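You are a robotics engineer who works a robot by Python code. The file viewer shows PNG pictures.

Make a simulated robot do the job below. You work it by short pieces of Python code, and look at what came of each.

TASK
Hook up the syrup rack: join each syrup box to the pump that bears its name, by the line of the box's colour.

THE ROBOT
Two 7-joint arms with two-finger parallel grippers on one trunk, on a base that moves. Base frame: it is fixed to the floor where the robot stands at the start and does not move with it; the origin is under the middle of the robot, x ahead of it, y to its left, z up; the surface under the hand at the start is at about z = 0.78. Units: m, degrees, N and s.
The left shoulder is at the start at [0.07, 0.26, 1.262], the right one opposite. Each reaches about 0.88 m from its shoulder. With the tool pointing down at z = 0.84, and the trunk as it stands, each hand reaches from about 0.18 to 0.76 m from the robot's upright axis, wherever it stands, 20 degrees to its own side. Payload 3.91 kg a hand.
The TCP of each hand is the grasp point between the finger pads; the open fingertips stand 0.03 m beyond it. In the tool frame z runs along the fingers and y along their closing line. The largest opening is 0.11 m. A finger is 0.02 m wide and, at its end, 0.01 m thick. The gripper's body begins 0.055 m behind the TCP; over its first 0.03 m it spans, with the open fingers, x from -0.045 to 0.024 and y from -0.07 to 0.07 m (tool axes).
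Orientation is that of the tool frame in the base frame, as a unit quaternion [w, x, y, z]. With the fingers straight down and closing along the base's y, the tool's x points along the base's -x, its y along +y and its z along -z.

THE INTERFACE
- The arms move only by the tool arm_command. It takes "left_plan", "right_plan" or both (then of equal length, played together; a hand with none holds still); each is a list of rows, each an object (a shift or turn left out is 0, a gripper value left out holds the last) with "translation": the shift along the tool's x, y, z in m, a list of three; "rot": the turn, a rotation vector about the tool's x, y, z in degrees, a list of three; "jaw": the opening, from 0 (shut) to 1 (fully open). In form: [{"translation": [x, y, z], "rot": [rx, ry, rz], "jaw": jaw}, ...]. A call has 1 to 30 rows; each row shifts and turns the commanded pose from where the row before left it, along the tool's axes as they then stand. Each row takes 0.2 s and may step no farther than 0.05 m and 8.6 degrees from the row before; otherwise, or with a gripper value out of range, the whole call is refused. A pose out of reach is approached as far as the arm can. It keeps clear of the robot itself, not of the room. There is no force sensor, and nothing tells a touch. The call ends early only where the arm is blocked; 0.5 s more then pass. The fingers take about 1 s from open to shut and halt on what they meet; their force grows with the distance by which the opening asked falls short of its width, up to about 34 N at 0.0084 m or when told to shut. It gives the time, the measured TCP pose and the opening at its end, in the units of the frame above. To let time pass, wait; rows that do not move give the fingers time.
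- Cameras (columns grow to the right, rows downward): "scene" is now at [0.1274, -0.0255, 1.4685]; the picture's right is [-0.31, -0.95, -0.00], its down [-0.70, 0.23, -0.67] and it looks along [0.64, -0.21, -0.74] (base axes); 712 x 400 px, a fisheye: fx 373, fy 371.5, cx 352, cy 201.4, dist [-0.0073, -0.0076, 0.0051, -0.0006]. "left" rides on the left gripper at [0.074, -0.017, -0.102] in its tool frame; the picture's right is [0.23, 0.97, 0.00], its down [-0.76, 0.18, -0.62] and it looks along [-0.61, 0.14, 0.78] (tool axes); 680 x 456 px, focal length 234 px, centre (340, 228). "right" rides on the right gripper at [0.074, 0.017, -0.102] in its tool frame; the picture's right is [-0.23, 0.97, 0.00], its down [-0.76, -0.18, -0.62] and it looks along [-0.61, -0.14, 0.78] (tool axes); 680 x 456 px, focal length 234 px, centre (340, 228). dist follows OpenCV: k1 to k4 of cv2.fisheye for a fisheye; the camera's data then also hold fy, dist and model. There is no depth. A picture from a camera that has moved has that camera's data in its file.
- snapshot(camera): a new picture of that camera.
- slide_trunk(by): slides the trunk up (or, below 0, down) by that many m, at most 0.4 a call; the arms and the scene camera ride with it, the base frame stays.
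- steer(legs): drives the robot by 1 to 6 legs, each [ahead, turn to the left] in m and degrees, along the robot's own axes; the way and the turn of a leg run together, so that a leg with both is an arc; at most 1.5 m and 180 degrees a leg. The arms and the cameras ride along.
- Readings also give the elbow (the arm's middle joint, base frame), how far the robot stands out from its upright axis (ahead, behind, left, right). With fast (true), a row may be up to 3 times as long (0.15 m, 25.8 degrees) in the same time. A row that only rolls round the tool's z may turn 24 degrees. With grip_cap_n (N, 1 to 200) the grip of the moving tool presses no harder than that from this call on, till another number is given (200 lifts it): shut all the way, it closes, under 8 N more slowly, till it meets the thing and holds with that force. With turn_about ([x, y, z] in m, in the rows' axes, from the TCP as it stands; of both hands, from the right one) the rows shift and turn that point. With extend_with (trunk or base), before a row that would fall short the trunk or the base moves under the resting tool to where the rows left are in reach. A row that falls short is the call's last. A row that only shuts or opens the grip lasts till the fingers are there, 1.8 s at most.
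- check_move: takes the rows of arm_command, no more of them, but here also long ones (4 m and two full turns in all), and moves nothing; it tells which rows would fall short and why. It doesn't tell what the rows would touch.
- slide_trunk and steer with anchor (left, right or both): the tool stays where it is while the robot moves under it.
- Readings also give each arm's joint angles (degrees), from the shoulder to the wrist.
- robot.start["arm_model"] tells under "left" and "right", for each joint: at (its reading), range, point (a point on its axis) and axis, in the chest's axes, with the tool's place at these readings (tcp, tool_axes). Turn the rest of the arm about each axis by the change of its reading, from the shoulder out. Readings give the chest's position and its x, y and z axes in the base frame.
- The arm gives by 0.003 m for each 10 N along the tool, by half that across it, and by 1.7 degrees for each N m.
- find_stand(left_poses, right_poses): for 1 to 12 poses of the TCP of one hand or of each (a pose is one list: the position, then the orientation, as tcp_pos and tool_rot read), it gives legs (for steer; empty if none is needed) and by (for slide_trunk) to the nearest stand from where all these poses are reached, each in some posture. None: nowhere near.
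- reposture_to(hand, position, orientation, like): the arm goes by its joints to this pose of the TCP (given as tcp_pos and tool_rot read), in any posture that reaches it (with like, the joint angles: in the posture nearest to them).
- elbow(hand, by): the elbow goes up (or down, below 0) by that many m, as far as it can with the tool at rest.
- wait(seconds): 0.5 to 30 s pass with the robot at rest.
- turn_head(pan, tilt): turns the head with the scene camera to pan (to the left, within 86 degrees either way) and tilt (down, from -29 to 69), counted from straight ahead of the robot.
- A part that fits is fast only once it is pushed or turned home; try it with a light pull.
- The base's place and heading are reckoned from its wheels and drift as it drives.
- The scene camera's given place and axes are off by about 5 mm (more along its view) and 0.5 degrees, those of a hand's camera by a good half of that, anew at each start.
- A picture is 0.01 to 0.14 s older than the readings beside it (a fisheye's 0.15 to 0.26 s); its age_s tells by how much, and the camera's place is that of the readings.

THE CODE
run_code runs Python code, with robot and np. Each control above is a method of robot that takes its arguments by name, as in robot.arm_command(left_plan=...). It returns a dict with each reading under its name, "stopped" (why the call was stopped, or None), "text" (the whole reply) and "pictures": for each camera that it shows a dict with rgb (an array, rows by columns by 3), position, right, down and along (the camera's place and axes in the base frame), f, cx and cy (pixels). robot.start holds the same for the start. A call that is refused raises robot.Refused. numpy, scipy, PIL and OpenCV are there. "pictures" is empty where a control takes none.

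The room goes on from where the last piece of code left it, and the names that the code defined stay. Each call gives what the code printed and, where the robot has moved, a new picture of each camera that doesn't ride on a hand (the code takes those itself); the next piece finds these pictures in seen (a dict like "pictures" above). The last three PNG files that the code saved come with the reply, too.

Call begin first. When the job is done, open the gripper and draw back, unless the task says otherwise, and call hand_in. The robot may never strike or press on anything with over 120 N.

Request:
begin()

```text
The code runs in /workdir/runs/start0.
clock: 0.0
left_tcp_pos: [0.3801, 0.074, 1.2453]
left_tool_rot: [0.001, -0.001, 1.0, -0.001]
left_gripper_width: 0.1099
left_joint angles: [138.4, 13.8, -99.6, 118.3, -67.2, 42.1, -160.7]
left_elbow: [0.3239, 0.3224, 1.5391]
right_tcp_pos: [0.3772, -0.326, 1.3516]
right_tool_rot: [-0.001, 0.0, 1.0, 0.001]
right_gripper_width: 0.11
right_joint angles: [-10.3, 146.7, 42.2, 112.5, -78.9, 58.1, 146.6]
right_elbow: [0.1519, -0.4501, 1.5831]
trunk travel left (down, up): [-0.772, 0.168]
robot x, y, heading: [0.0009, -0.0015, -0.2]
stands out: [0.432, 0.284, 0.388, 0.531]
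chest position: [0.0003, 0.0003, 1.2614]
chest axes: [[1.0, 0.0, -0.0001], [0.0, 1.0, 0.0001], [0.0001, -0.0001, 1.0]]
head pan, tilt: [-18.1, 47.8]
at 0 s; pictures: scene
```

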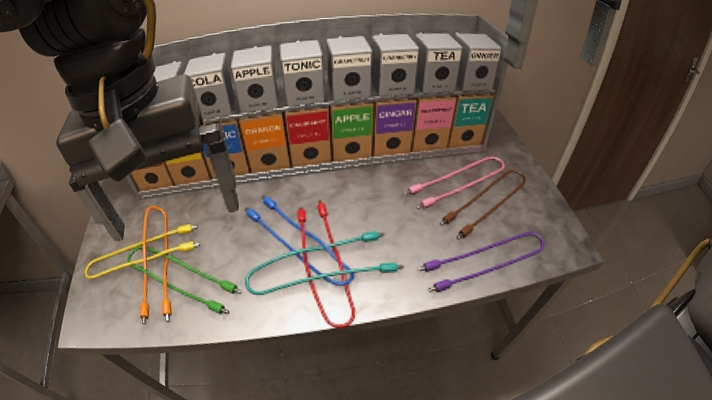

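```python
import os, json
from PIL import Image
print(os.getcwd())
s=robot.start
for k,v in s.items():
    if k not in('pictures',): print(k, v)
print({k:(v if k!='rgb' else v.shape) for k,v in s['pictures']['scene'].items()})
def save(p,name,scale=1):
    im=Image.fromarray(p['rgb'])
    if scale!=1: im=im.resize((int(im.width*scale),int(im.height*scale)),Image.LANCZOS)
    im.save(name)
save(s['pictures']['scene'],'scene0.png',2)
rl=robot.snapshot(camera='left'); rr=robot.snapshot(camera='right')
print(rl.keys())
save(rl['pictures']['left'],'l.png',1.5); save(rr['pictures']['right'],'r.png',1.5)
print({k:(v if k!='rgb' else v.shape) for k,v in rl['pictures']['left'].items()})
```

```text
/workdir/runs/start0
stopped None
text clock: 0.0
left_tcp_pos: [0.3801, 0.074, 1.2453]
left_tool_rot: [0.001, -0.001, 1.0, -0.001]
left_gripper_width: 0.1099
left_joint angles: [138.4, 13.8, -99.6, 118.3, -67.2, 42.1, -160.7]
left_elbow: [0.3239, 0.3224, 1.5391]
right_tcp_pos: [0.3772, -0.326, 1.3516]
right_tool_rot: [-0.001, 0.0, 1.0, 0.001]
right_gripper_width: 0.11
right_joint angles: [-10.3, 146.7, 42.2, 112.5, -78.9, 58.1, 146.6]
right_elbow: [0.1519, -0.4501, 1.5831]
trunk travel left (down, up): [-0.772, 0.168]
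robot x, y, heading: [0.0009, -0.0015, -0.2]
stands out: [0.432, 0.284, 0.388, 0.531]
chest position: [0.0003, 0.0003, 1.2614]
chest axes: [[1.0, 0.0, -0.0001], [0.0, 1.0, 0.0001], [0.0001, -0.0001, 1.0]]
head pan, tilt: [-18.1, 47.8]
clock 0.0
left_tcp_pos [0.3801, 0.074, 1.2453]
left_tool_rot [0.001, -0.001, 1.0, -0.001]
left_gripper_width 0.1099
left_joint angles [138.4, 13.8, -99.6, 118.3, -67.2, 42.1, -160.7]
left_elbow [0.3239, 0.3224, 1.5391]
right_tcp_pos [0.3772, -0.326, 1.3516]
right_tool_rot [-0.001, 0.0, 1.0, 0.001]
right_gripper_width 0.11
right_joint angles [-10.3, 146.7, 42.2, 112.5, -78.9, 58.1, 146.6]
right_elbow [0.1519, -0.4501, 1.5831]
trunk travel left (down, up) [-0.772, 0.168]
robot x, y, heading [0.0009, -0.0015, -0.2]
stands out [0.432, 0.284, 0.388, 0.531]
chest position [0.0003, 0.0003, 1.2614]
chest axes [[1.0, 0.0, -0.0001], [0.0, 1.0, 0.0001], [0.0001, -0.0001, 1.0]]
head pan, tilt [-18.1, 47.8]
arm_model {'left': {'at': [138.39, 13.79, -99.59, 118.32, -67.21, 42.06, -160.7], 'range': [[-66.0, 170.0], [-23.0, 147.0], [-147.0, 147.0], [2.0, 144.0], [-84.0, 84.0], [-115.0, 115.0], [-172.0, 172.0]], 'point': [[0.0698, 0.1879, 0.0001], [0.0698, 0.2603, 0.0001], [0.143, 0.2873, 0.0825], [0.3226, 0.3208, 0.2769], [0.3306, 0.0913, 0.231], [0.3796, 0.0742, 0.1735], [0.3797, 0.0741, 0.1185]], 'axis': [[0.0, -1.0, 0.0001], [-0.7477, 0.0001, 0.664], [-0.6449, -0.2384, -0.7262], [0.7109, 0.1617, -0.6844], [-0.7008, 0.2445, -0.6702], [0.3298, 0.9441, -0.0004], [-0.0002, 0.0005, 1.0]], 'slides': [False, False, False, False, False, False, False], 'tcp': [0.3797, 0.0741, -0.0165], 'tool_axes': [[-1.0, -0.0009, -0.0002], [-0.0008, 1.0, -0.0005], [0.0002, -0.0005, -1.0]]}, 'right': {'at': [-10.29, 146.68, 42.22, 112.49, -78.9, 58.05, 146.58], 'range': [[-66.0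, 170.0], [-23.0, 147.0], [-147.0, 147.0], [2.0, 144.0], [-84.0, 84.0], [-115.0, 115.0], [-172.0, 172.0]], 'point': [[0.0698, -0.1877, 0.0001], [0.0698, -0.26, 0.0001], [0.0868, -0.3224, 0.0934], [0.1509, -0.4505, 0.3184], [0.3217, -0.2904, 0.3212], [0.3766, -0.3266, 0.2802], [0.3766, -0.3265, 0.2252]], 'axis': [[0.0, -1.0, 0.0001], [-0.9839, 0.0, 0.1785], [0.1491, -0.5493, 0.8222], [-0.5886, 0.6189, 0.5202], [0.4418, -0.2927, 0.8481], [0.551, 0.8345, 0.001], [-0.0002, 0.0013, -1.0]], 'slides': [False, False, False, False, False, False, False], 'tcp': [0.3766, -0.3263, 0.0902], 'tool_axes': [[-1.0, 0.0003, 0.0002], [0.0003, 1.0, 0.0013], [-0.0002, 0.0013, -1.0]]}}
{'position': array([ 0.1274, -0.0255,  1.4685]), 'right': array([-3.111e-01, -9.504e-01, -1.000e-04]), 'down': array([-0.7046,  0.2307, -0.6711]), 'along': array([ 0.6378, -0.2088, -0.7414]), 'f': 373.0, 'cx': 352.0, 'cy': 201.4, 'fy': 371.5, 'dist': array([-0.0073, -0.0076,  0.0051, -0.0006]), 'model': 'fisheye', 'age_s': 0.192, 'rgb': (400, 712, 3)}
dict_keys(['stopped', 'text', 'taken', 'pictures'])
{'position': array([0.307 , 0.0564, 1.3466]), 'right': array([-0.2278,  0.9738, -0.0011]), 'down': array([0.7615, 0.1788, 0.623 ]), 'along': array([ 0.6068,  0.1411, -0.7822]), 'f': 233.8, 'cx': 340.0, 'cy': 228.0, 'age_s': 0.036, 'rgb': (456, 680, 3)}
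at 0 s; pictures: scene0.png, l.png, r.png
```

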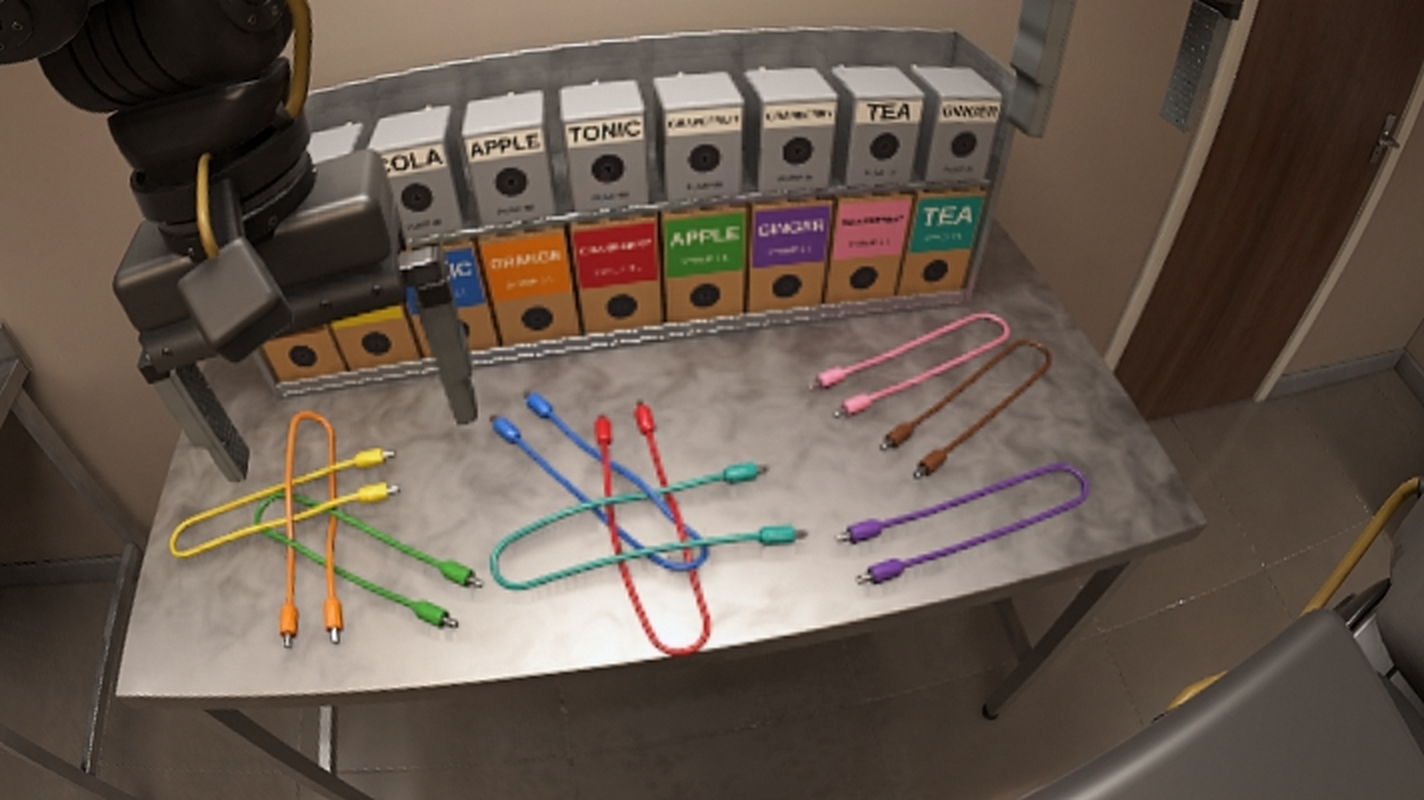

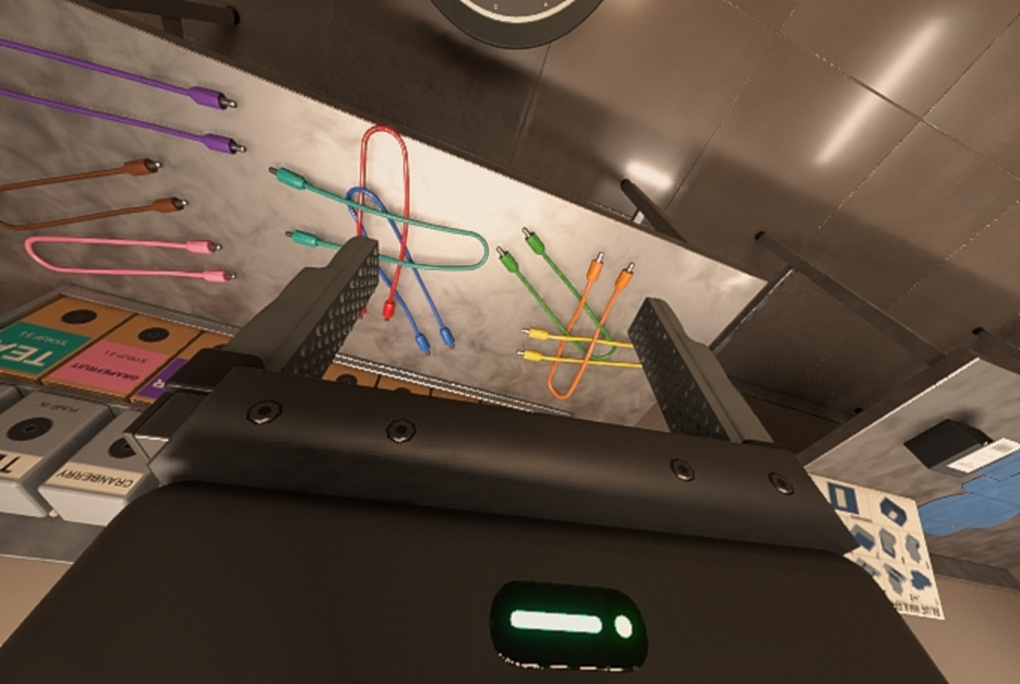

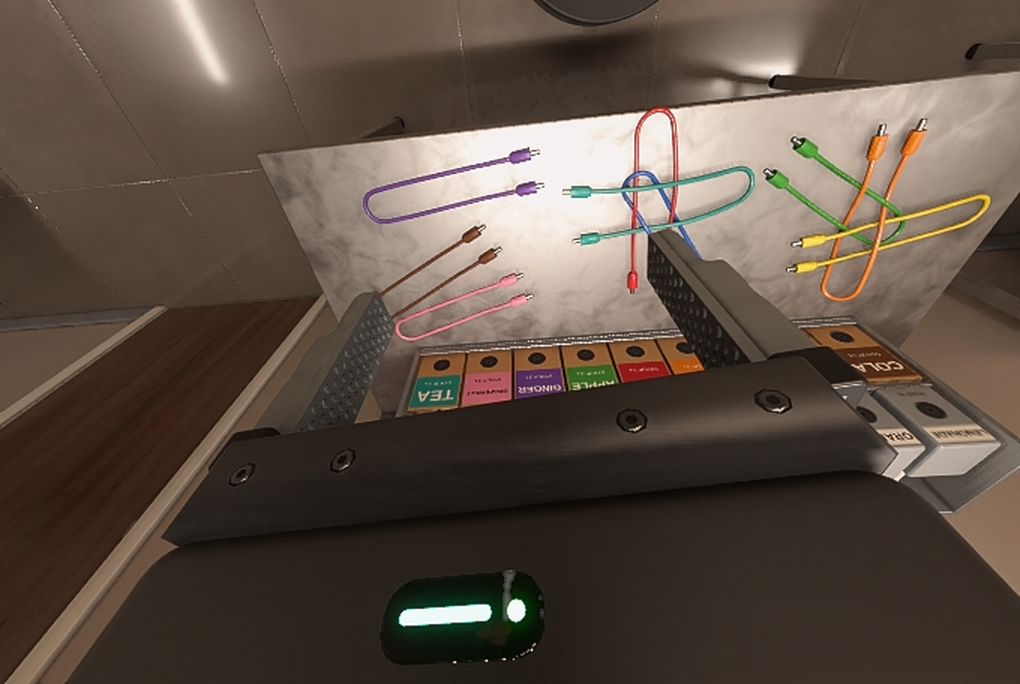

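```python
import time, cv2
from scipy.spatial.transform import Rotation as Rot
def q2R(q): return Rot.from_quat([q[1],q[2],q[3],q[0]]).as_matrix()
def R2q(R):
    q=Rot.from_matrix(R).as_quat(); return [q[3],q[0],q[1],q[2]]
def ray(p,u,v):
    if p.get('model')=='fisheye':
        K=np.array([[p['f'],0,p['cx']],[0,p['fy'],p['cy']],[0,0,1.]])
        xy=cv2.fisheye.undistortPoints(np.array([[[u,v]]],float),K,np.array(p['dist'],float))[0,0]
    else:
        xy=((u-p['cx'])/p['f'],(v-p['cy'])/p['f'])
    d=xy[0]*np.array(p['right'])+xy[1]*np.array(p['down'])+np.array(p['along'])
    return np.array(p['position'],float), d/np.linalg.norm(d)
def proj(p,X):
    X=np.atleast_2d(np.array(X,float))-np.array(p['position'])
    c=np.stack([X@p['right'],X@p['down'],X@p['along']],1)
    if p.get('model')=='fisheye':
        r=np.hypot(c[:,0],c[:,1]); th=np.arctan2(r,c[:,2]); k=p['dist']
        td=th*(1+k[0]*th**2+k[1]*th**4+k[2]*th**6+k[3]*th**8)
        s=td/np.maximum(r,1e-9)
        return np.stack([p['cx']+p['f']*c[:,0]*s,p['cy']+p['fy']*c[:,1]*s],1)
    return np.stack([p['cx']+p['f']*c[:,0]/c[:,2],p['cy']+p['f']*c[:,1]/c[:,2]],1)
def onz(p,u,v,z):
    o,d=ray(p,u,v); return o+d*(z-o[2])/d[2]
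def onplane(p,u,v,P,n):
    o,d=ray(p,u,v); return o+d*((np.array(P)-o)@n)/(d@n)
def tri(obs):
    A=np.zeros((3,3));b=np.zeros(3)
    for p,u,v in obs:
        o,d=ray(p,u,v); M=np.eye(3)-np.outer(d,d); A+=M;b+=M@o
    X=np.linalg.solve(A,b)
    return X,[np.round(proj(p,X)[0]-[u,v],1).tolist() for p,u,v in obs]
np.set_printoptions(precision=4,suppress=True,linewidth=150)
S0=s['pictures']['scene']; L0=rl['pictures']['left']; R0=rr['pictures']['right']
for n,(u,v) in dict(tblFL=(117,693),tblFR=(1205,525),rackL=(280,393),rackR=(968,300),pink1=(830,378),purple1=(865,530),orange=(289,620),yellow=(372,458),blue=(540,405),tblBR=(1000,225)).items():
    print(n,onz(S0,u/2,v/2,0.78))
print(tri([(S0,865/2,530/2),(L0,220/1.5,144/1.5),(R0,525/1.5,188/1.5)]))
print(tri([(S0,289/2,620/2),(L0,625/1.5,277/1.5),(R0,913/1.5,142/1.5)]))
print('tea box',tri([(S0,935/2,270/2),(L0,79/1.5,317/1.5),(R0,443/1.5,365/1.5)]))
print('cola box',tri([(S0,301/2,356/2),(R0,843/1.5,337/1.5)]))
print('tea pump',tri([(S0,884/2,146/2),(L0,31/1.5,428/1.5)]))
```

```text
tblFL [0.4979 0.571  0.78  ]
tblFR [ 0.3213 -0.7595  0.78  ]
rackL [0.9255 0.3483 0.78  ]
rackR [ 0.7954 -0.6634  0.78  ]
pink1 [ 0.7102 -0.3883  0.78  ]
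purple1 [ 0.4839 -0.329   0.78  ]
orange [0.5532 0.3183 0.78  ]
yellow [0.76   0.2038 0.78  ]
blue [ 0.7805 -0.0215  0.78  ]
tblBR [ 0.9598 -0.845   0.78  ]
(array([ 0.4849, -0.3251,  0.7828]), [[-1.5, -0.5], [-0.9, -2.1], [-0.4, 0.6]])
(array([0.5555, 0.3224, 0.7826]), [[-2.1, -1.1], [-1.2, 0.8], [-0.9, -2.2]])
tea box (array([ 0.8067, -0.5896,  0.8466]), [[-1.0, -0.8], [-0.4, -1.4], [-0.3, 0.2]])
cola box (array([0.9274, 0.2927, 0.8404]), [[-0.9, -1.8], [-1.1, -1.5]])
tea pump (array([ 0.8291, -0.4864,  1.047 ]), [[-0.2, -1.0], [0.5, -1.2]])
at 0 s; pictures: none, as the robot has not moved
```

```python
ST=dict(robot.start)
def upd(r):
    for k,v in r.items():
        if k not in('pictures','text'): ST[k]=v
    if r.get('stopped'): print('STOPPED:',r['stopped'])
    return r
def pose(h): return np.array(ST[h+'_tcp_pos'],float), q2R(ST[h+'_tool_rot'])
def rows_between(P0,R0,P1,R1,step=0.04,astep=7.5,n=None):
    dv=Rot.from_matrix(R0.T@R1).as_rotvec()
    if n is None: n=int(max(1,np.ceil(np.linalg.norm(P1-P0)/step),np.ceil(np.degrees(np.linalg.norm(dv))/astep)))
    rows=[];Rc=R0
    for i in range(n):
        rows.append(dict(translation=(Rc.T@(P1-P0)/n).tolist(),rot=(np.degrees(dv)/n).tolist()))
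        Rc=Rc@Rot.from_rotvec(dv/n).as_matrix()
    return rows
def path_rows(h,wps,step=0.04,astep=7.5,start=None):
    P,R=pose(h) if start is None else start; rows=[]
    for P1,R1 in wps:
        P1=np.array(P1,float); R1=R if R1 is None else R1
        rows+=rows_between(P,R,P1,R1,step,astep); P,R=P1,R1
    return rows
def go(h,wps,step=0.04,astep=7.5,jaw=None,quiet=False,**kw):
    rows=path_rows(h,wps,step,astep)
    if jaw is not None: rows[0]['jaw']=jaw
    for i in range(0,len(rows),30):
        r=upd(robot.arm_command(**{h+'_plan':rows[i:i+30]},**kw))
        if r['stopped']: print(r['text']); break
    P,R=pose(h); Rt=[w[1] for w in wps if w[1] is not None]
    e=P-np.array(wps[-1][0]); ea=np.degrees(Rot.from_matrix(R.T@Rt[-1]).magnitude()) if Rt else 0
    if not quiet or np.linalg.norm(e)>0.003: print(h,'at',P,'err mm',np.round(e*1000,1),'deg %.1f'%ea,'w',ST[h+'_gripper_width'],'J',ST[h+'_joint angles'])
    return r
def snap(c):
    return robot.snapshot(camera=c)['pictures'][c]
Rdown=np.array([[-1,0,0],[0,1,0],[0,0,-1.]])
def Rz(a): return Rot.from_euler('z',a,degrees=True).as_matrix()
def Ry(a): return Rot.from_euler('y',a,degrees=True).as_matrix()
def Rtool(yaw,tilt): # fingers lean forward (toward yaw) by tilt; camera on the rear/lower side
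    return Rz(yaw)@Ry(-tilt)@Rdown
print(Rtool(0,30))
rows=path_rows('left',[([0.38,0.42,1.25],Rtool(0,0))])
r=robot.check_move(left_plan=rows); print(r['text'])
r=go('left',[([0.38,0.42,1.25],Rtool(0,0))]); print(r['text']); print(r['pictures'].keys())
r=upd(robot.turn_head(pan=-7,tilt=38)); print(r['text'])
p=snap('scene'); save(p,'a.png',2)
```

```text
[[-0.866  0.     0.5  ]
 [ 0.     1.     0.   ]
 [-0.5    0.    -0.866]]
left hand would fall short: row 4, 5, 6, 7, 8, 9 (row 4: joint 3, 7 at its end (1 is at the shoulder); short by 0.017 m and 0.0 degrees; another posture of the arm reaches the last pose; with extend_with the robot looks for a place from which the rows are in reach)
left at [0.3793 0.2095 1.2461] err mm [  -0.7 -210.5   -3.9] deg 0.5 w 0.1099 J [165.9, 18.0, -146.0, 128.7, -32.5, 44.3, -172.3]
clock: 2.3
left_tcp_pos: [0.3793, 0.2095, 1.2461]
left_tool_rot: [0.0, -0.004, 1.0, 0.0]
left_gripper_width: 0.1099
left_joint angles: [165.9, 18.0, -146.0, 128.7, -32.5, 44.3, -172.3]
left_elbow: [0.1828, 0.362, 1.6087]
left hand out of reach, approached as far as the arm can: row 4 (row 4: joint 3, 7 at its end (1 is at the shoulder); short by 0.017 m and 0.0 degrees)
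right_tcp_pos: [0.3767, -0.3262, 1.3516]
right_tool_rot: [-0.001, 0.0, 1.0, 0.001]
right_gripper_width: 0.11
right_joint angles: [-10.3, 146.7, 42.2, 112.5, -78.9, 58.1, 146.5]
right_elbow: [0.1519, -0.4501, 1.5831]
left joints allow a turn about the tool's z of: [0.0, -340.0]
trunk travel left (down, up): [-0.772, 0.168]
robot x, y, heading: [0.0009, -0.0015, -0.2]
stands out: [0.429, 0.284, 0.435, 0.531]
chest position: [-0.0002, 0.0001, 1.2613]
chest axes: [[1.0, 0.0, 0.0003], [0.0, 1.0, 0.0003], [-0.0003, -0.0003, 1.0]]
head pan, tilt: [-18.1, 47.8]
dict_keys([])
clock: 3.4
left_tcp_pos: [0.3797, 0.2096, 1.2459]
left_tool_rot: [0.0, -0.004, 1.0, 0.0]
left_gripper_width: 0.1099
left_joint angles: [165.9, 18.0, -146.0, 128.7, -32.6, 44.3, -172.3]
left_elbow: [0.1828, 0.362, 1.6087]
right_tcp_pos: [0.377, -0.3262, 1.3515]
right_tool_rot: [-0.001, 0.0, 1.0, 0.001]
right_gripper_width: 0.11
right_joint angles: [-10.3, 146.7, 42.2, 112.5, -78.9, 58.1, 146.5]
right_elbow: [0.1519, -0.4501, 1.5831]
trunk travel left (down, up): [-0.772, 0.168]
robot x, y, heading: [0.0009, -0.0015, -0.2]
stands out: [0.43, 0.284, 0.435, 0.531]
chest position: [0.0001, 0.0001, 1.2613]
chest axes: [[1.0, 0.0, 0.0], [0.0, 1.0, 0.0003], [0.0, -0.0003, 1.0]]
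head pan, tilt: [-7.1, 38.1]
at 3 s; pictures: scene, a.png
```

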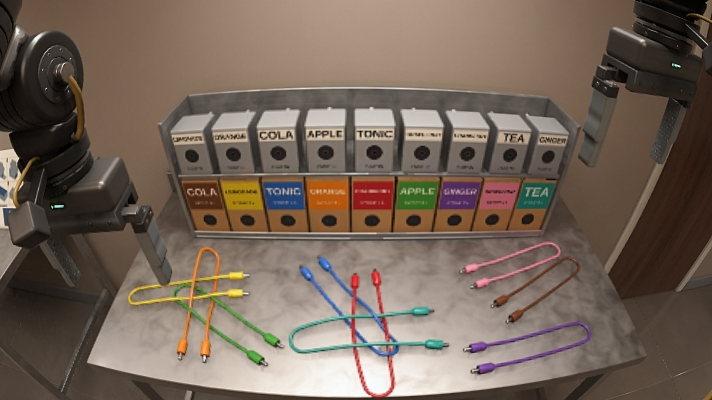

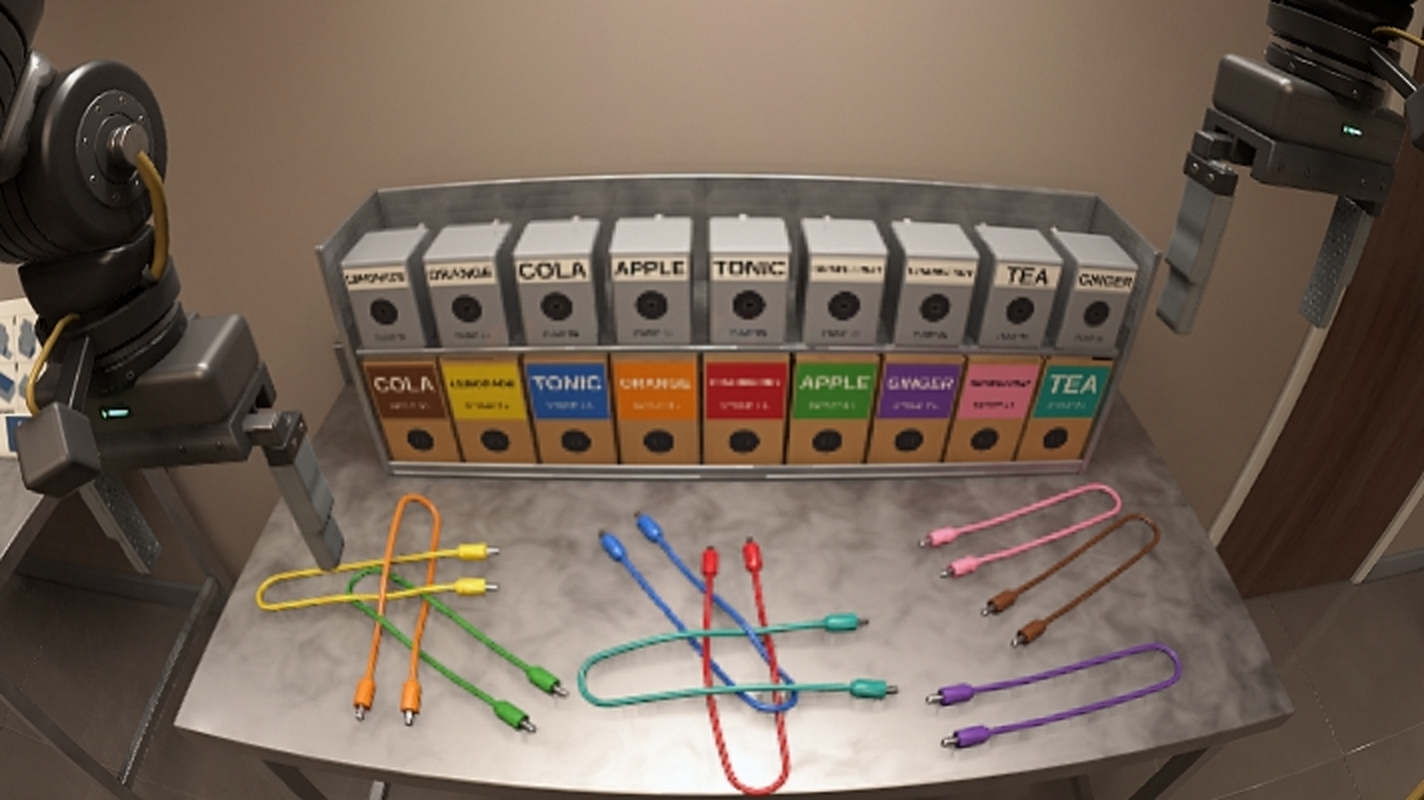

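```python
S1=p
AM=robot.start['arm_model']
def rodr(a,t):
    K=np.array([[0,-a[2],a[1]],[a[2],0,-a[0]],[-a[1],a[0],0]]); return np.eye(3)+np.sin(t)*K+(1-np.cos(t))*K@K
class Arm:
    def __init__(s,h):
        m=AM[h]; s.h=h; s.at=np.array(m['at']); s.rng=np.array(m['range']); s.pt=np.array(m['point']); s.ax=np.array(m['axis']); s.ax/=np.linalg.norm(s.ax,axis=1)[:,None]
        s.tcp=np.array(m['tcp']); s.R=Rot.from_matrix(np.array(m['tool_axes']).T).as_matrix()
    def fk(s,q):
        R=np.eye(3);t=np.zeros(3);pts=[];axs=[]
        for i in range(7):
            pts.append(R@s.pt[i]+t);axs.append(R@s.ax[i])
            Ri=rodr(s.ax[i],np.radians(q[i]-s.at[i])); ti=s.pt[i]-Ri@s.pt[i]
            t=R@ti+t;R=R@Ri
        return R@s.tcp+t,R@s.R,np.array(pts),np.array(axs)
    def ik(s,P,R,q0,it=80,center=0.0):
        q=np.array(q0,float); mid=s.rng.mean(1); hw=(s.rng[:,1]-s.rng[:,0])/2
        for k in range(it):
            p,r,pts,axs=s.fk(q)
            e=np.r_[P-p,0.3*Rot.from_matrix(R@r.T).as_rotvec()]
            J=np.vstack([np.cross(axs,p-pts).T,0.3*axs.T])
            Ji=J.T@np.linalg.inv(J@J.T+1e-4*np.eye(6))
            dq=Ji@e
            if center and k<it-12:
                g=-((q-mid)/hw)**5*center; dq+=(np.eye(7)-Ji@J)@g
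            elif np.linalg.norm(e)<1e-4: break
            n=np.abs(dq).max()
            if n>0.3:dq*=0.3/n
            q=np.clip(q+np.degrees(dq),s.rng[:,0],s.rng[:,1])
        p,r,pts,axs=s.fk(q)
        return q,np.linalg.norm(np.r_[P-p,0.3*Rot.from_matrix(R@r.T).as_rotvec()])
    def margin(s,q): return np.minimum(q-s.rng[:,0],s.rng[:,1]-q)
ARM={h:Arm(h) for h in('left','right')}
def chest(): return np.array(ST['chest position']),np.array(ST['chest axes']).T
def tochest(P,R):
    c,C=chest(); return C.T@(np.array(P)-c),C.T@R
for h in ARM:
    p_,r_,pts,axs=ARM[h].fk(ST[h+'_joint angles']); print(h,p_+chest()[0],ST[h+'_tcp_pos'])
    p_,r_,pts,axs=ARM[h].fk(np.zeros(7)); print(p_,r_,pts,axs,sep='\n')
def sols(h,P,R,n=12,seed=0,ch=None):
    A=ARM[h]; rs=np.random.RandomState(seed); out=[]
    Pc,Rc=tochest(P,R) if ch is None else (Rz(ch[3]).T@(np.array(P)-ch[:3]),Rz(ch[3]).T@R)
    for i in range(n):
        q0=A.rng.mean(1)+(rs.rand(7)-.5)*(A.rng[:,1]-A.rng[:,0])*0.8
        q,e=A.ik(Pc,Rc,q0,center=0.3)
        if e<1e-3 and not any(np.abs(q-o).max()<12 for o in out): out.append(q)
    out.sort(key=lambda q:-A.margin(q).min())
    return out
t=time.time()
for q in sols('right',[0.6,-0.26,0.95],Rtool(-7.5,35)): print(np.round(q),ARM['right'].fk(q)[2][3])
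print(time.time()-t)
for (u,v) in [(421,440),(494,440),(574,441),(658,441),(743,441),(828,440),(909,440),(984,439),(1055,438)]:
    print(onz(S1,u/2,v/2,0.845))
for (u,v) in [(383,312),(465,309),(556,307),(651,305),(748,305),(843,307),(935,308),(1020,310),(1096,312)]:
    print(onz(S1,u/2,v/2,1.047))
```

```text
left [0.3792 0.2103 1.2455] [0.3797, 0.2096, 1.2459]
[ 0.0698  0.2602 -0.8779]
[[-1.     -0.0001  0.0002]
 [-0.0001  1.     -0.0001]
 [-0.0002 -0.0001 -1.    ]]
[[ 0.0698  0.1879  0.0001]
 [ 0.0698  0.2603  0.0001]
 [ 0.0698  0.2602 -0.1134]
 [ 0.1008  0.2601 -0.3784]
 [ 0.0699  0.2601 -0.6105]
 [ 0.0699  0.2601 -0.6879]
 [ 0.0698  0.2601 -0.7429]]
[[ 0.     -1.      0.0001]
 [ 1.      0.      0.0001]
 [-0.0001  0.0001  1.    ]
 [ 0.     -1.      0.0002]
 [ 1.      0.      0.0001]
 [-0.     -1.      0.0001]
 [-0.0002  0.0001  1.    ]]
right [ 0.3765 -0.3261  1.3514] [0.377, -0.3262, 1.3515]
[ 0.07   -0.2601 -0.8779]
[[-1.      0.      0.0002]
 [ 0.      1.     -0.0001]
 [-0.0002 -0.0001 -1.    ]]
[[ 0.0698 -0.1877  0.0001]
 [ 0.0698 -0.26    0.0001]
 [ 0.0699 -0.26   -0.1134]
 [ 0.1009 -0.26   -0.3783]
 [ 0.07   -0.26   -0.6104]
 [ 0.0699 -0.26   -0.6879]
 [ 0.0699 -0.2601 -0.7429]]
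[[ 0.     -1.      0.0001]
 [-1.     -0.     -0.0001]
 [ 0.0001 -0.     -1.    ]
 [ 0.     -1.      0.    ]
 [-1.     -0.     -0.0002]
 [-0.     -1.      0.0002]
 [ 0.0002 -0.0001 -1.    ]]
[ 23.   5.  -6. 110.  -5. -98.  18.] [ 0.2428 -0.2897 -0.3366]
[ 23.   8. -12. 110.   8. -98.  11.] [ 0.2447 -0.3065 -0.3337]
[ 25.  12. -21. 109.  29. -98.   1.] [ 0.2536 -0.3304 -0.3246]
[ 81.  38. -92. 106. -72. -43. 159.] [ 0.3832 -0.4679 -0.0522]
0.40639162063598633
[0.9128 0.282  0.845 ]
[0.9013 0.1764 0.845 ]
[0.8868 0.0672 0.845 ]
[ 0.8737 -0.0431  0.845 ]
[ 0.8599 -0.1531  0.845 ]
[ 0.8472 -0.2647  0.845 ]
[ 0.8321 -0.3746  0.845 ]
[ 0.8188 -0.483   0.845 ]
[ 0.8047 -0.594   0.845 ]
[0.9194 0.2867 1.047 ]
[0.9062 0.1785 1.047 ]
[0.892  0.0673 1.047 ]
[ 0.8801 -0.043   1.047 ]
[ 0.866  -0.1536  1.047 ]
[ 0.85  -0.263  1.047]
[ 0.8383 -0.3755  1.047 ]
[ 0.8262 -0.4881  1.047 ]
[ 0.8156 -0.6007  1.047 ]
at 3 s; pictures: none, as the robot has not moved
```

```python
YAW=-7.0
O=np.array([0.860,-0.153,0.0]); RR=Rz(YAW)
def W(a,b,z): return O+RR@np.array([a,b,z])
def toR(P): return RR.T@(np.array(P)-O)
def repo(h,P,R,like=None):
    kw={} if like is None else dict(like=[float(x) for x in like])
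    r=upd(robot.reposture_to(hand=h,position=[float(x) for x in P],orientation=[float(x) for x in R2q(R)],**kw))
    print(h,ST[h+'_tcp_pos'],ST[h+'_joint angles'],ST[h+'_elbow']); return r
for h,P in (('right',[0.55,-0.36,1.08]),('left',[0.58,0.30,1.08])):
    ss=sols(h,P,Rtool(YAW,40),n=20)
    for q in ss: print(h,np.round(q),ARM[h].fk(q)[2][3])
```

```text
right [ 108.   56. -107.  125.  -72.  -31.  163.] [ 0.2976 -0.5569  0.0647]
right [-50. 134.  37. 126. -47. -29. 165.] [ 0.2979 -0.5184  0.1595]
left [100.  52. -97. 120. -67. -29. 146.] [0.3233 0.5398 0.0424]
left [-54. 137.  41. 121. -40. -25. 151.] [0.3215 0.501  0.1514]
left [124. -20. 135. 121.  54. -27. 170.] [0.3823 0.1494 0.185 ]
at 3 s; pictures: none, as the robot has not moved
```

```python
r=upd(robot.slide_trunk(by=0.12)); print(ST['chest position'])
for h,P in (('right',[0.60,-0.36,1.05]),('left',[0.64,0.26,1.05])):
    for q0 in ([30,10,-10,90,0,-80,0],[40,30,-40,90,-30,-60,60]):
        q,e=ARM[h].ik(*tochest(P,Rtool(YAW,45)),q0,center=0.3); print(h,np.round(q),e,ARM[h].fk(q)[2][3])
```

```text
[0.0003, -0.0005, 1.3807]
right [ 18.  -2.  22. 109. -23. -81.   8.] 8.283052848526424e-05 [ 0.2153 -0.2599 -0.3506]
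right [ 36.  47. -35. 107. -59. -59. 107.] 3.2572907708299605e-06 [ 0.2494 -0.5226 -0.2072]
left [ 24.   1.  13. 101. -49. -77.  31.] 9.462226289723771e-05 [ 0.2508  0.2704 -0.3335]
left [ 41.  36. -38. 100. -56. -55.  93.] 5.568143204842936e-05 [ 0.2958  0.4663 -0.225 ]
at 6 s; pictures: scene
```

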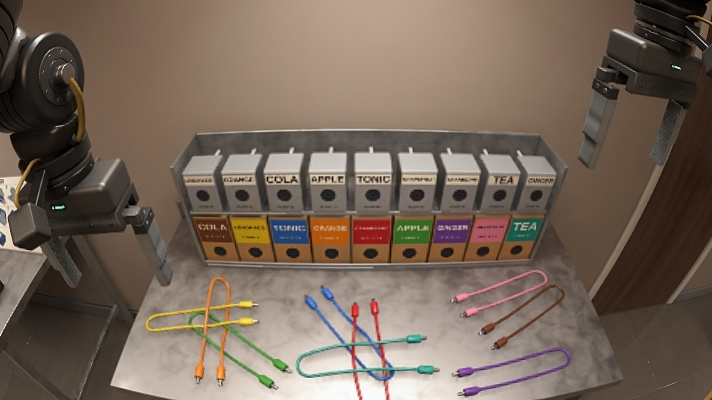

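```python
S2=seen['scene']
r=repo('right',[0.58,-0.38,1.08],Rtool(YAW,45),like=[36,47,-35,107,-59,-59,107])
r=repo('left',[0.62,0.26,1.08],Rtool(YAW,45),like=[41,36,-38,100,-56,-55,93])
print(r['text'])
L1=snap('left');R1=snap('right')
def save(p,name,scale=1,flip=None,crop=None):
    a=p['rgb'] if isinstance(p,dict) else p
    if flip is None: flip=isinstance(p,dict) and p.get('model')!='fisheye' and False
    im=Image.fromarray(a)
    if crop: im=im.crop(crop)
    if scale!=1: im=im.resize((int(im.width*scale),int(im.height*scale)),Image.BICUBIC)
    if flip: im=im.rotate(180)
    im.save(name)
save(L1,'l.png',2,True);save(R1,'r.png',2,True)
```

```text
right [0.5811, -0.3787, 1.0806] [40.0, 52.5, -38.0, 112.5, -67.1, -55.3, 119.2] [0.2469, -0.5502, 1.2077]
left [0.6202, 0.2597, 1.0801] [42.9, 36.5, -36.2, 106.1, -69.1, -56.8, 105.7] [0.3036, 0.4695, 1.1681]
clock: 14.8
left_tcp_pos: [0.6202, 0.2597, 1.0801]
left_tool_rot: [0.384, 0.055, 0.921, -0.024]
left_gripper_width: 0.1099
left_joint angles: [42.9, 36.5, -36.2, 106.1, -69.1, -56.8, 105.7]
left_elbow: [0.3036, 0.4695, 1.1681]
right_tcp_pos: [0.581, -0.3801, 1.0806]
right_tool_rot: [0.384, 0.056, 0.921, -0.025]
right_gripper_width: 0.11
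right_joint angles: [39.8, 52.6, -37.9, 112.5, -66.7, -55.2, 118.9]
right_elbow: [0.2491, -0.5505, 1.2128]
trunk travel left (down, up): [-0.892, 0.048]
robot x, y, heading: [0.0009, -0.0015, -0.2]
stands out: [0.655, 0.284, 0.553, 0.633]
chest position: [-0.001, -0.0006, 1.3828]
chest axes: [[1.0, 0.0, 0.0], [0.0, 1.0, 0.0], [0.0, 0.0, 1.0]]
head pan, tilt: [-7.1, 38.1]
at 15 s; pictures: scene, l.png, r.png
```

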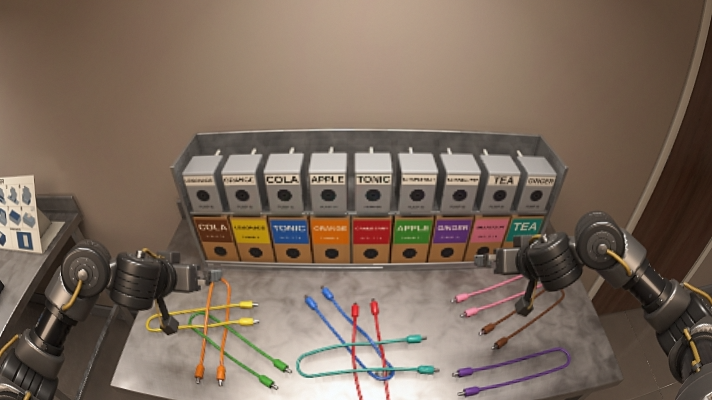

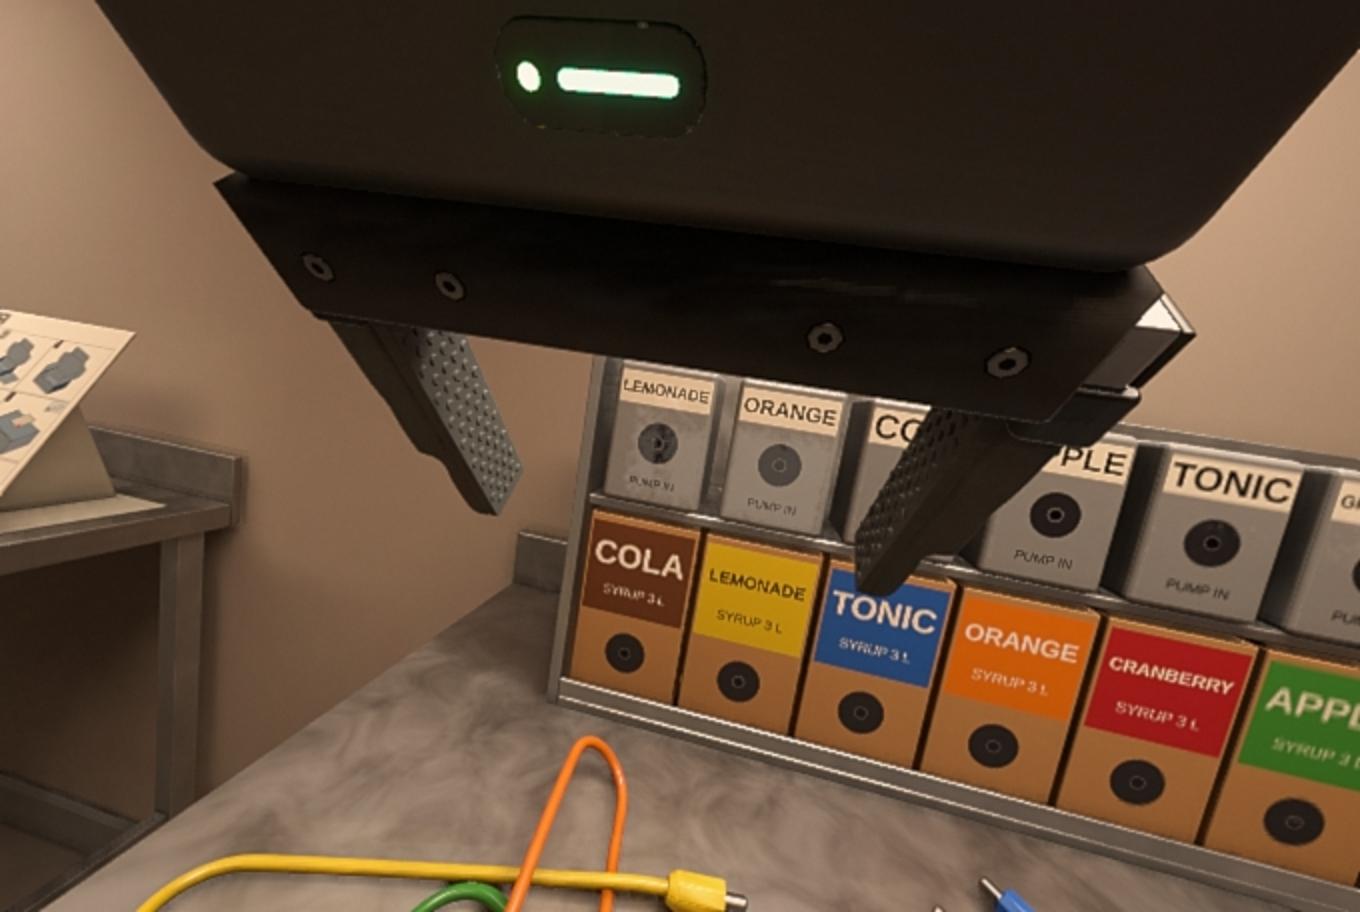

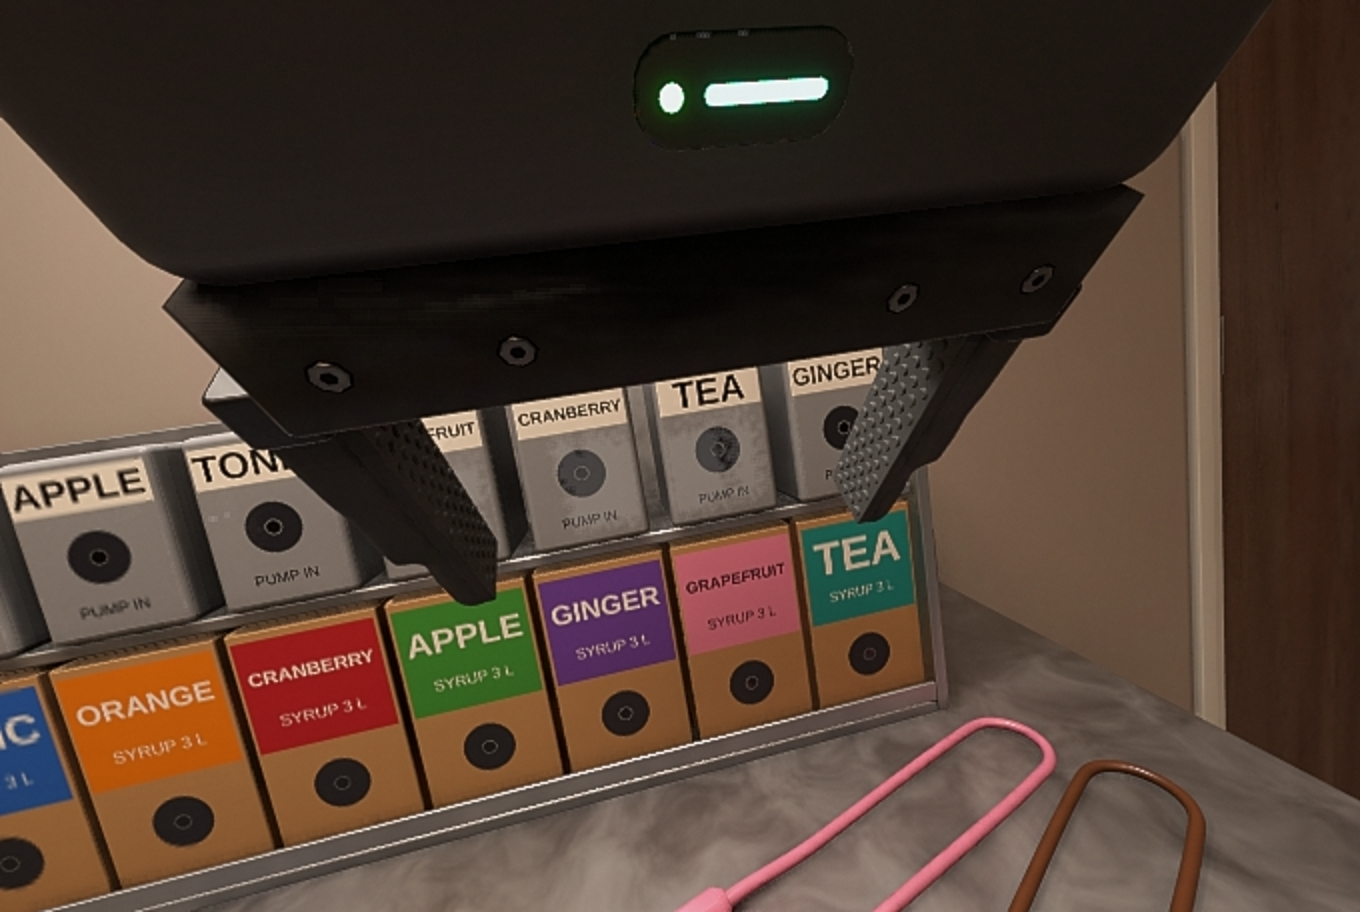

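```python
def go2(wl,wr,step=0.04,astep=7.5,**kw):
    a=path_rows('left',wl,step,astep) if wl else []; b=path_rows('right',wr,step,astep) if wr else []
    n=max(len(a),len(b)); z=dict(translation=[0,0,0])
    a+= [dict(z) for _ in range(n-len(a))]; b+=[dict(z) for _ in range(n-len(b))]
    for i in range(0,n,30):
        r=upd(robot.arm_command(left_plan=a[i:i+30],right_plan=b[i:i+30],**kw))
    for h,w in(('left',wl),('right',wr)):
        if w: print(h,ST[h+'_tcp_pos'],'err',np.round((pose(h)[0]-w[-1][0])*1000,1),ST[h+'_joint angles'])
    return r
r=go2([([0.46,0.28,1.0],Rtool(0,10))],[([0.46,-0.28,1.0],Rtool(0,10))])
r=upd(robot.turn_head(pan=0,tilt=69))
save(snap('left'),'l.png',1.5,True)
save(snap('scene'),'a.png',1.5)
print(r['text'])
```

```text
left [0.4613, 0.2814, 1.0017] err [1.3 1.4 1.7] [70.4, 44.3, -87.0, 115.5, -82.8, -26.4, 159.1]
right [0.4595, -0.2805, 0.9997] err [-0.5 -0.5 -0.3] [70.1, 44.4, -86.9, 115.4, -82.2, -26.5, 158.6]
clock: 17.7
left_tcp_pos: [0.4613, 0.2816, 1.0013]
left_tool_rot: [0.085, 0.0, 0.996, 0.001]
left_gripper_width: 0.1099
left_joint angles: [70.4, 44.3, -87.0, 115.5, -82.7, -26.4, 159.0]
left_elbow: [0.3465, 0.5, 1.2874]
right_tcp_pos: [0.4597, -0.2803, 0.9997]
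right_tool_rot: [0.084, 0.0, 0.996, 0.001]
right_gripper_width: 0.11
right_joint angles: [70.0, 44.4, -86.9, 115.4, -82.1, -26.5, 158.5]
right_elbow: [0.3471, -0.5019, 1.2853]
trunk travel left (down, up): [-0.892, 0.048]
robot x, y, heading: [0.0009, -0.0015, -0.2]
stands out: [0.508, 0.284, 0.569, 0.57]
chest position: [0.0003, 0.0001, 1.3828]
chest axes: [[1.0, 0.0, -0.0002], [0.0, 1.0, 0.0], [0.0002, 0.0, 1.0]]
head pan, tilt: [0.1, 68.7]
at 18 s; pictures: scene, l.png, a.png
```

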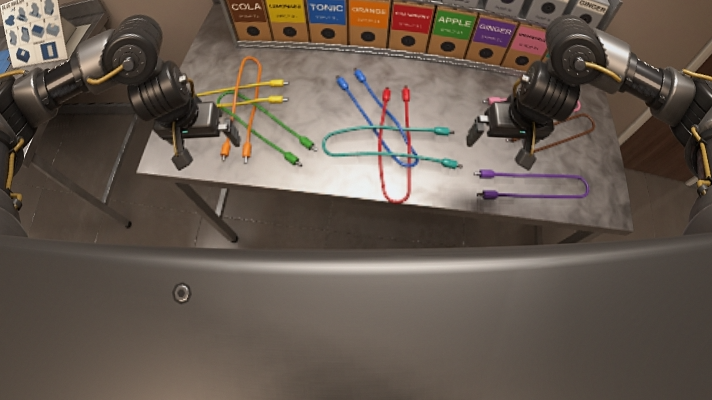

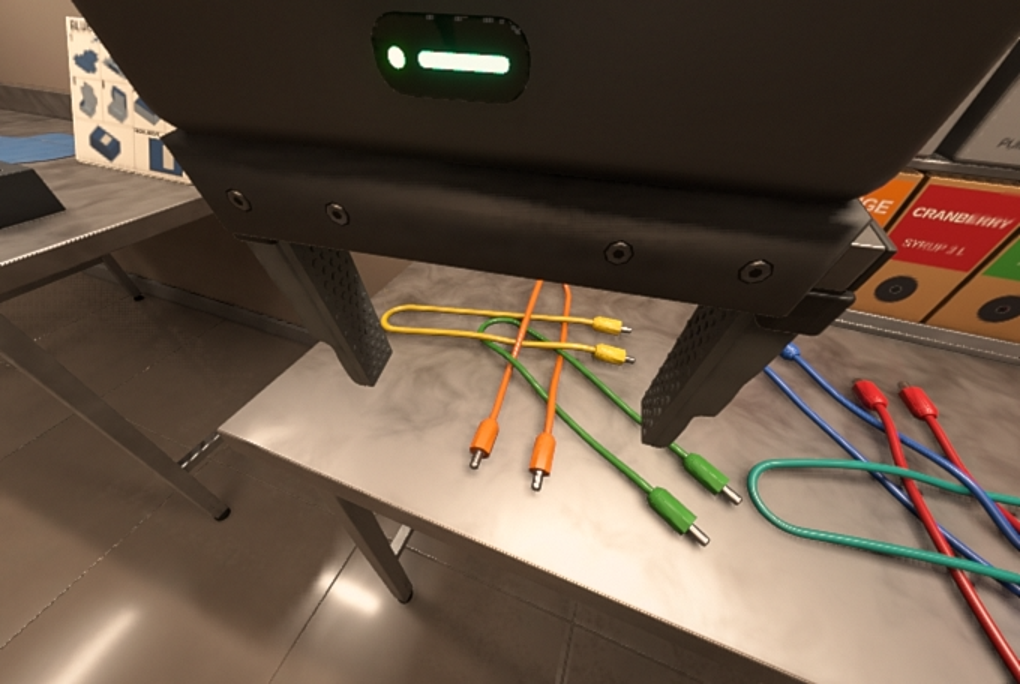

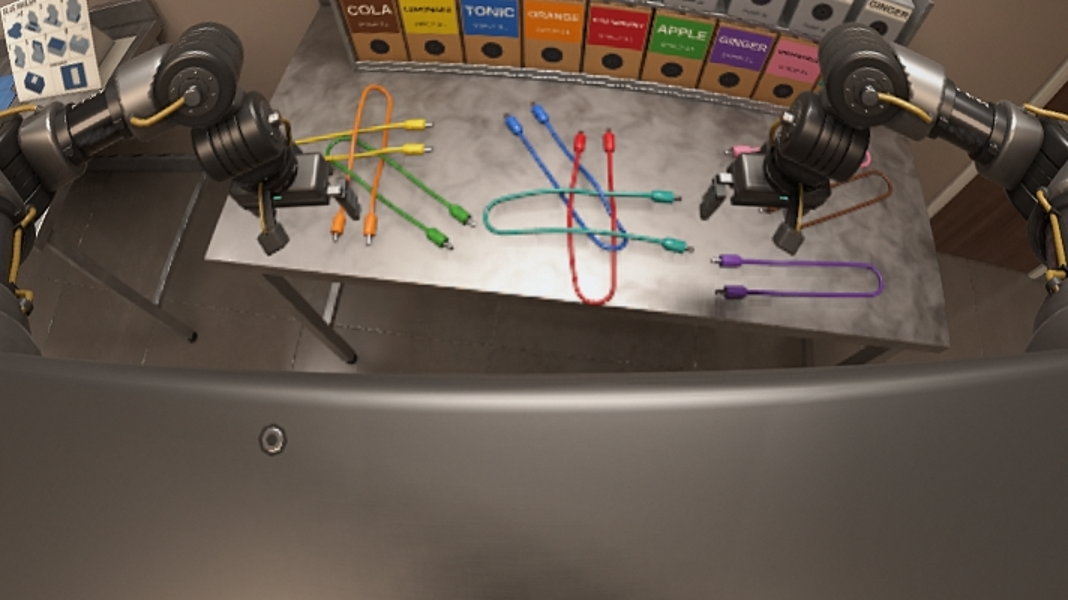

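```python
r=upd(robot.steer(legs=[[0,-25.0],[0.145,0],[0,18.2]])); print(r['text'])
r=upd(robot.turn_head(pan=0,tilt=52))
S3=snap('scene'); save(S3,'a.png',2)
print(S3['position'])
```

```text
clock: 22.1
left_tcp_pos: [0.6203, 0.1684, 1.0011]
left_tool_rot: [0.084, 0.055, 0.995, -0.004]
left_gripper_width: 0.1099
left_joint angles: [70.3, 44.3, -86.9, 115.5, -82.8, -26.4, 159.0]
left_elbow: [0.5311, 0.4004, 1.2845]
right_tcp_pos: [0.5562, -0.3886, 0.9991]
right_tool_rot: [0.085, 0.056, 0.995, -0.002]
right_gripper_width: 0.11
right_joint angles: [70.0, 44.5, -86.8, 115.5, -82.2, -26.5, 158.5]
right_elbow: [0.4184, -0.5966, 1.2858]
trunk travel left (down, up): [-0.892, 0.048]
robot x, y, heading: [0.1294, -0.0556, -6.6]
stands out: [0.508, 0.284, 0.569, 0.571]
chest position: [0.1316, -0.0586, 1.3813]
chest axes: [[0.9936, -0.1132, -0.0003], [0.1132, 0.9936, 0.0006], [0.0002, -0.0006, 1.0]]
head pan, tilt: [0.1, 68.7]
[ 0.2578 -0.0727  1.5835]
at 23 s; pictures: scene, a.png
```

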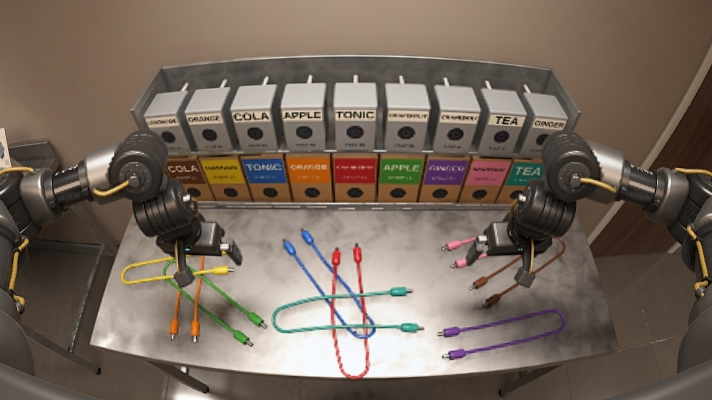

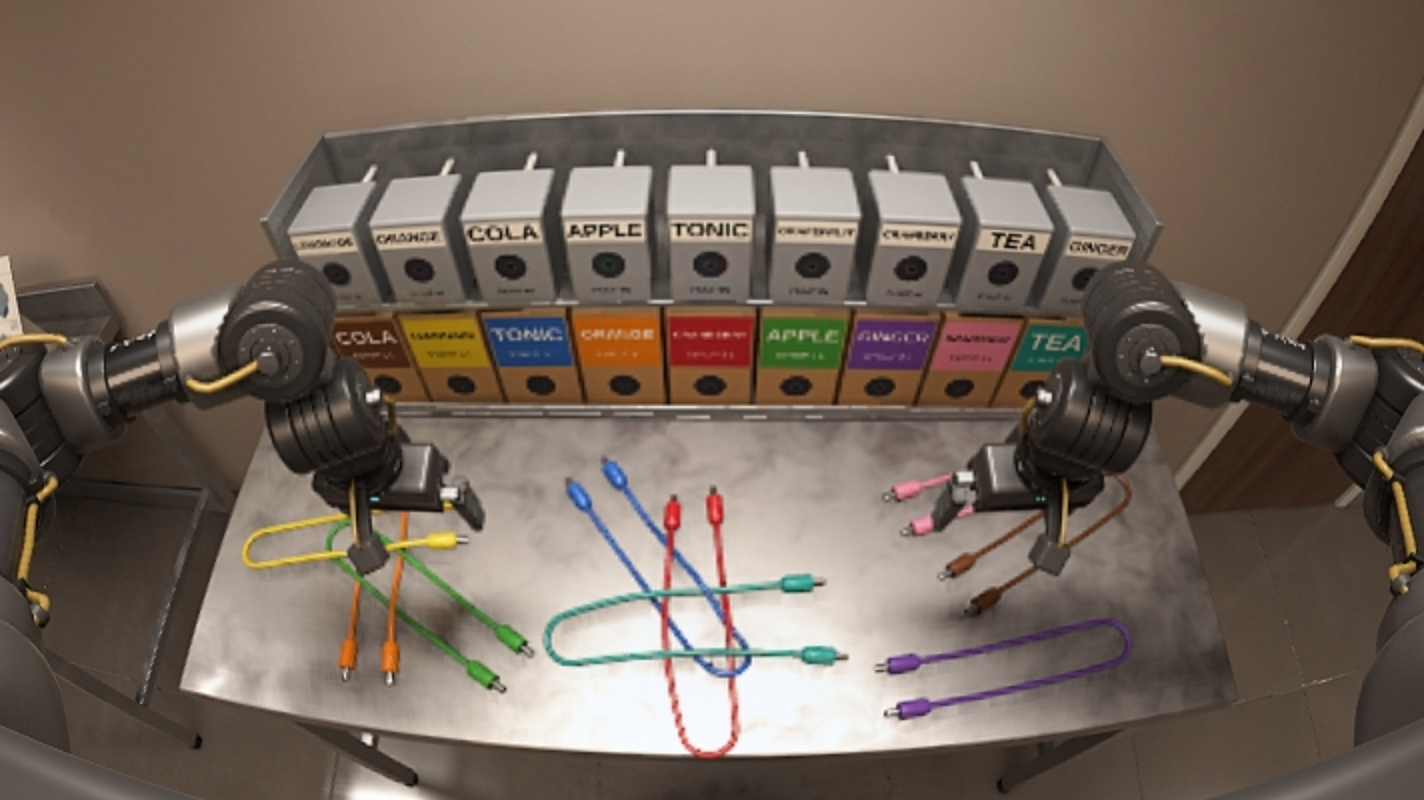

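```python
VIEWS={'left':[],'right':[]}
def look(h,P,R,name=None,scale=2,**kw):
    go(h,[(P,R)],**kw)
    p=snap(h); p['hand']=h; p['tcp']=pose(h); VIEWS[h].append(p)
    if name: save(p,name,scale,True)
    return p
print(toR(pose('right')[0]))
p=look('right',W(-0.15,-0.28,1.0),Rtool(YAW,40))
p=look('right',W(-0.08,-0.22,1.045),Rtool(YAW,40),'a.png')
p=look('right',W(-0.08,-0.22,0.88),Rtool(YAW,35),'b.png')
save(snap('scene'),'c.png',2)
```

```text
[-0.2729 -0.2704  0.9993]
right at [ 0.6776 -0.4129  1.0008] err mm [ 0.6 -0.3  0.8] deg 0.2 w 0.11 J [63.0, 48.2, -86.4, 106.3, -43.5, -50.9, 123.9]
right at [ 0.7538 -0.3631  1.0438] err mm [ 0.  -1.5 -1.2] deg 0.2 w 0.11 J [70.5, 35.6, -83.1, 94.4, -56.2, -47.4, 131.4]
right at [ 0.751  -0.3593  0.8788] err mm [-2.8  2.3 -1.2] deg 0.3 w 0.11 J [58.4, 28.4, -92.5, 72.3, -29.0, -39.6, 112.0]
at 27 s; pictures: scene, a.png, b.png, c.png
```

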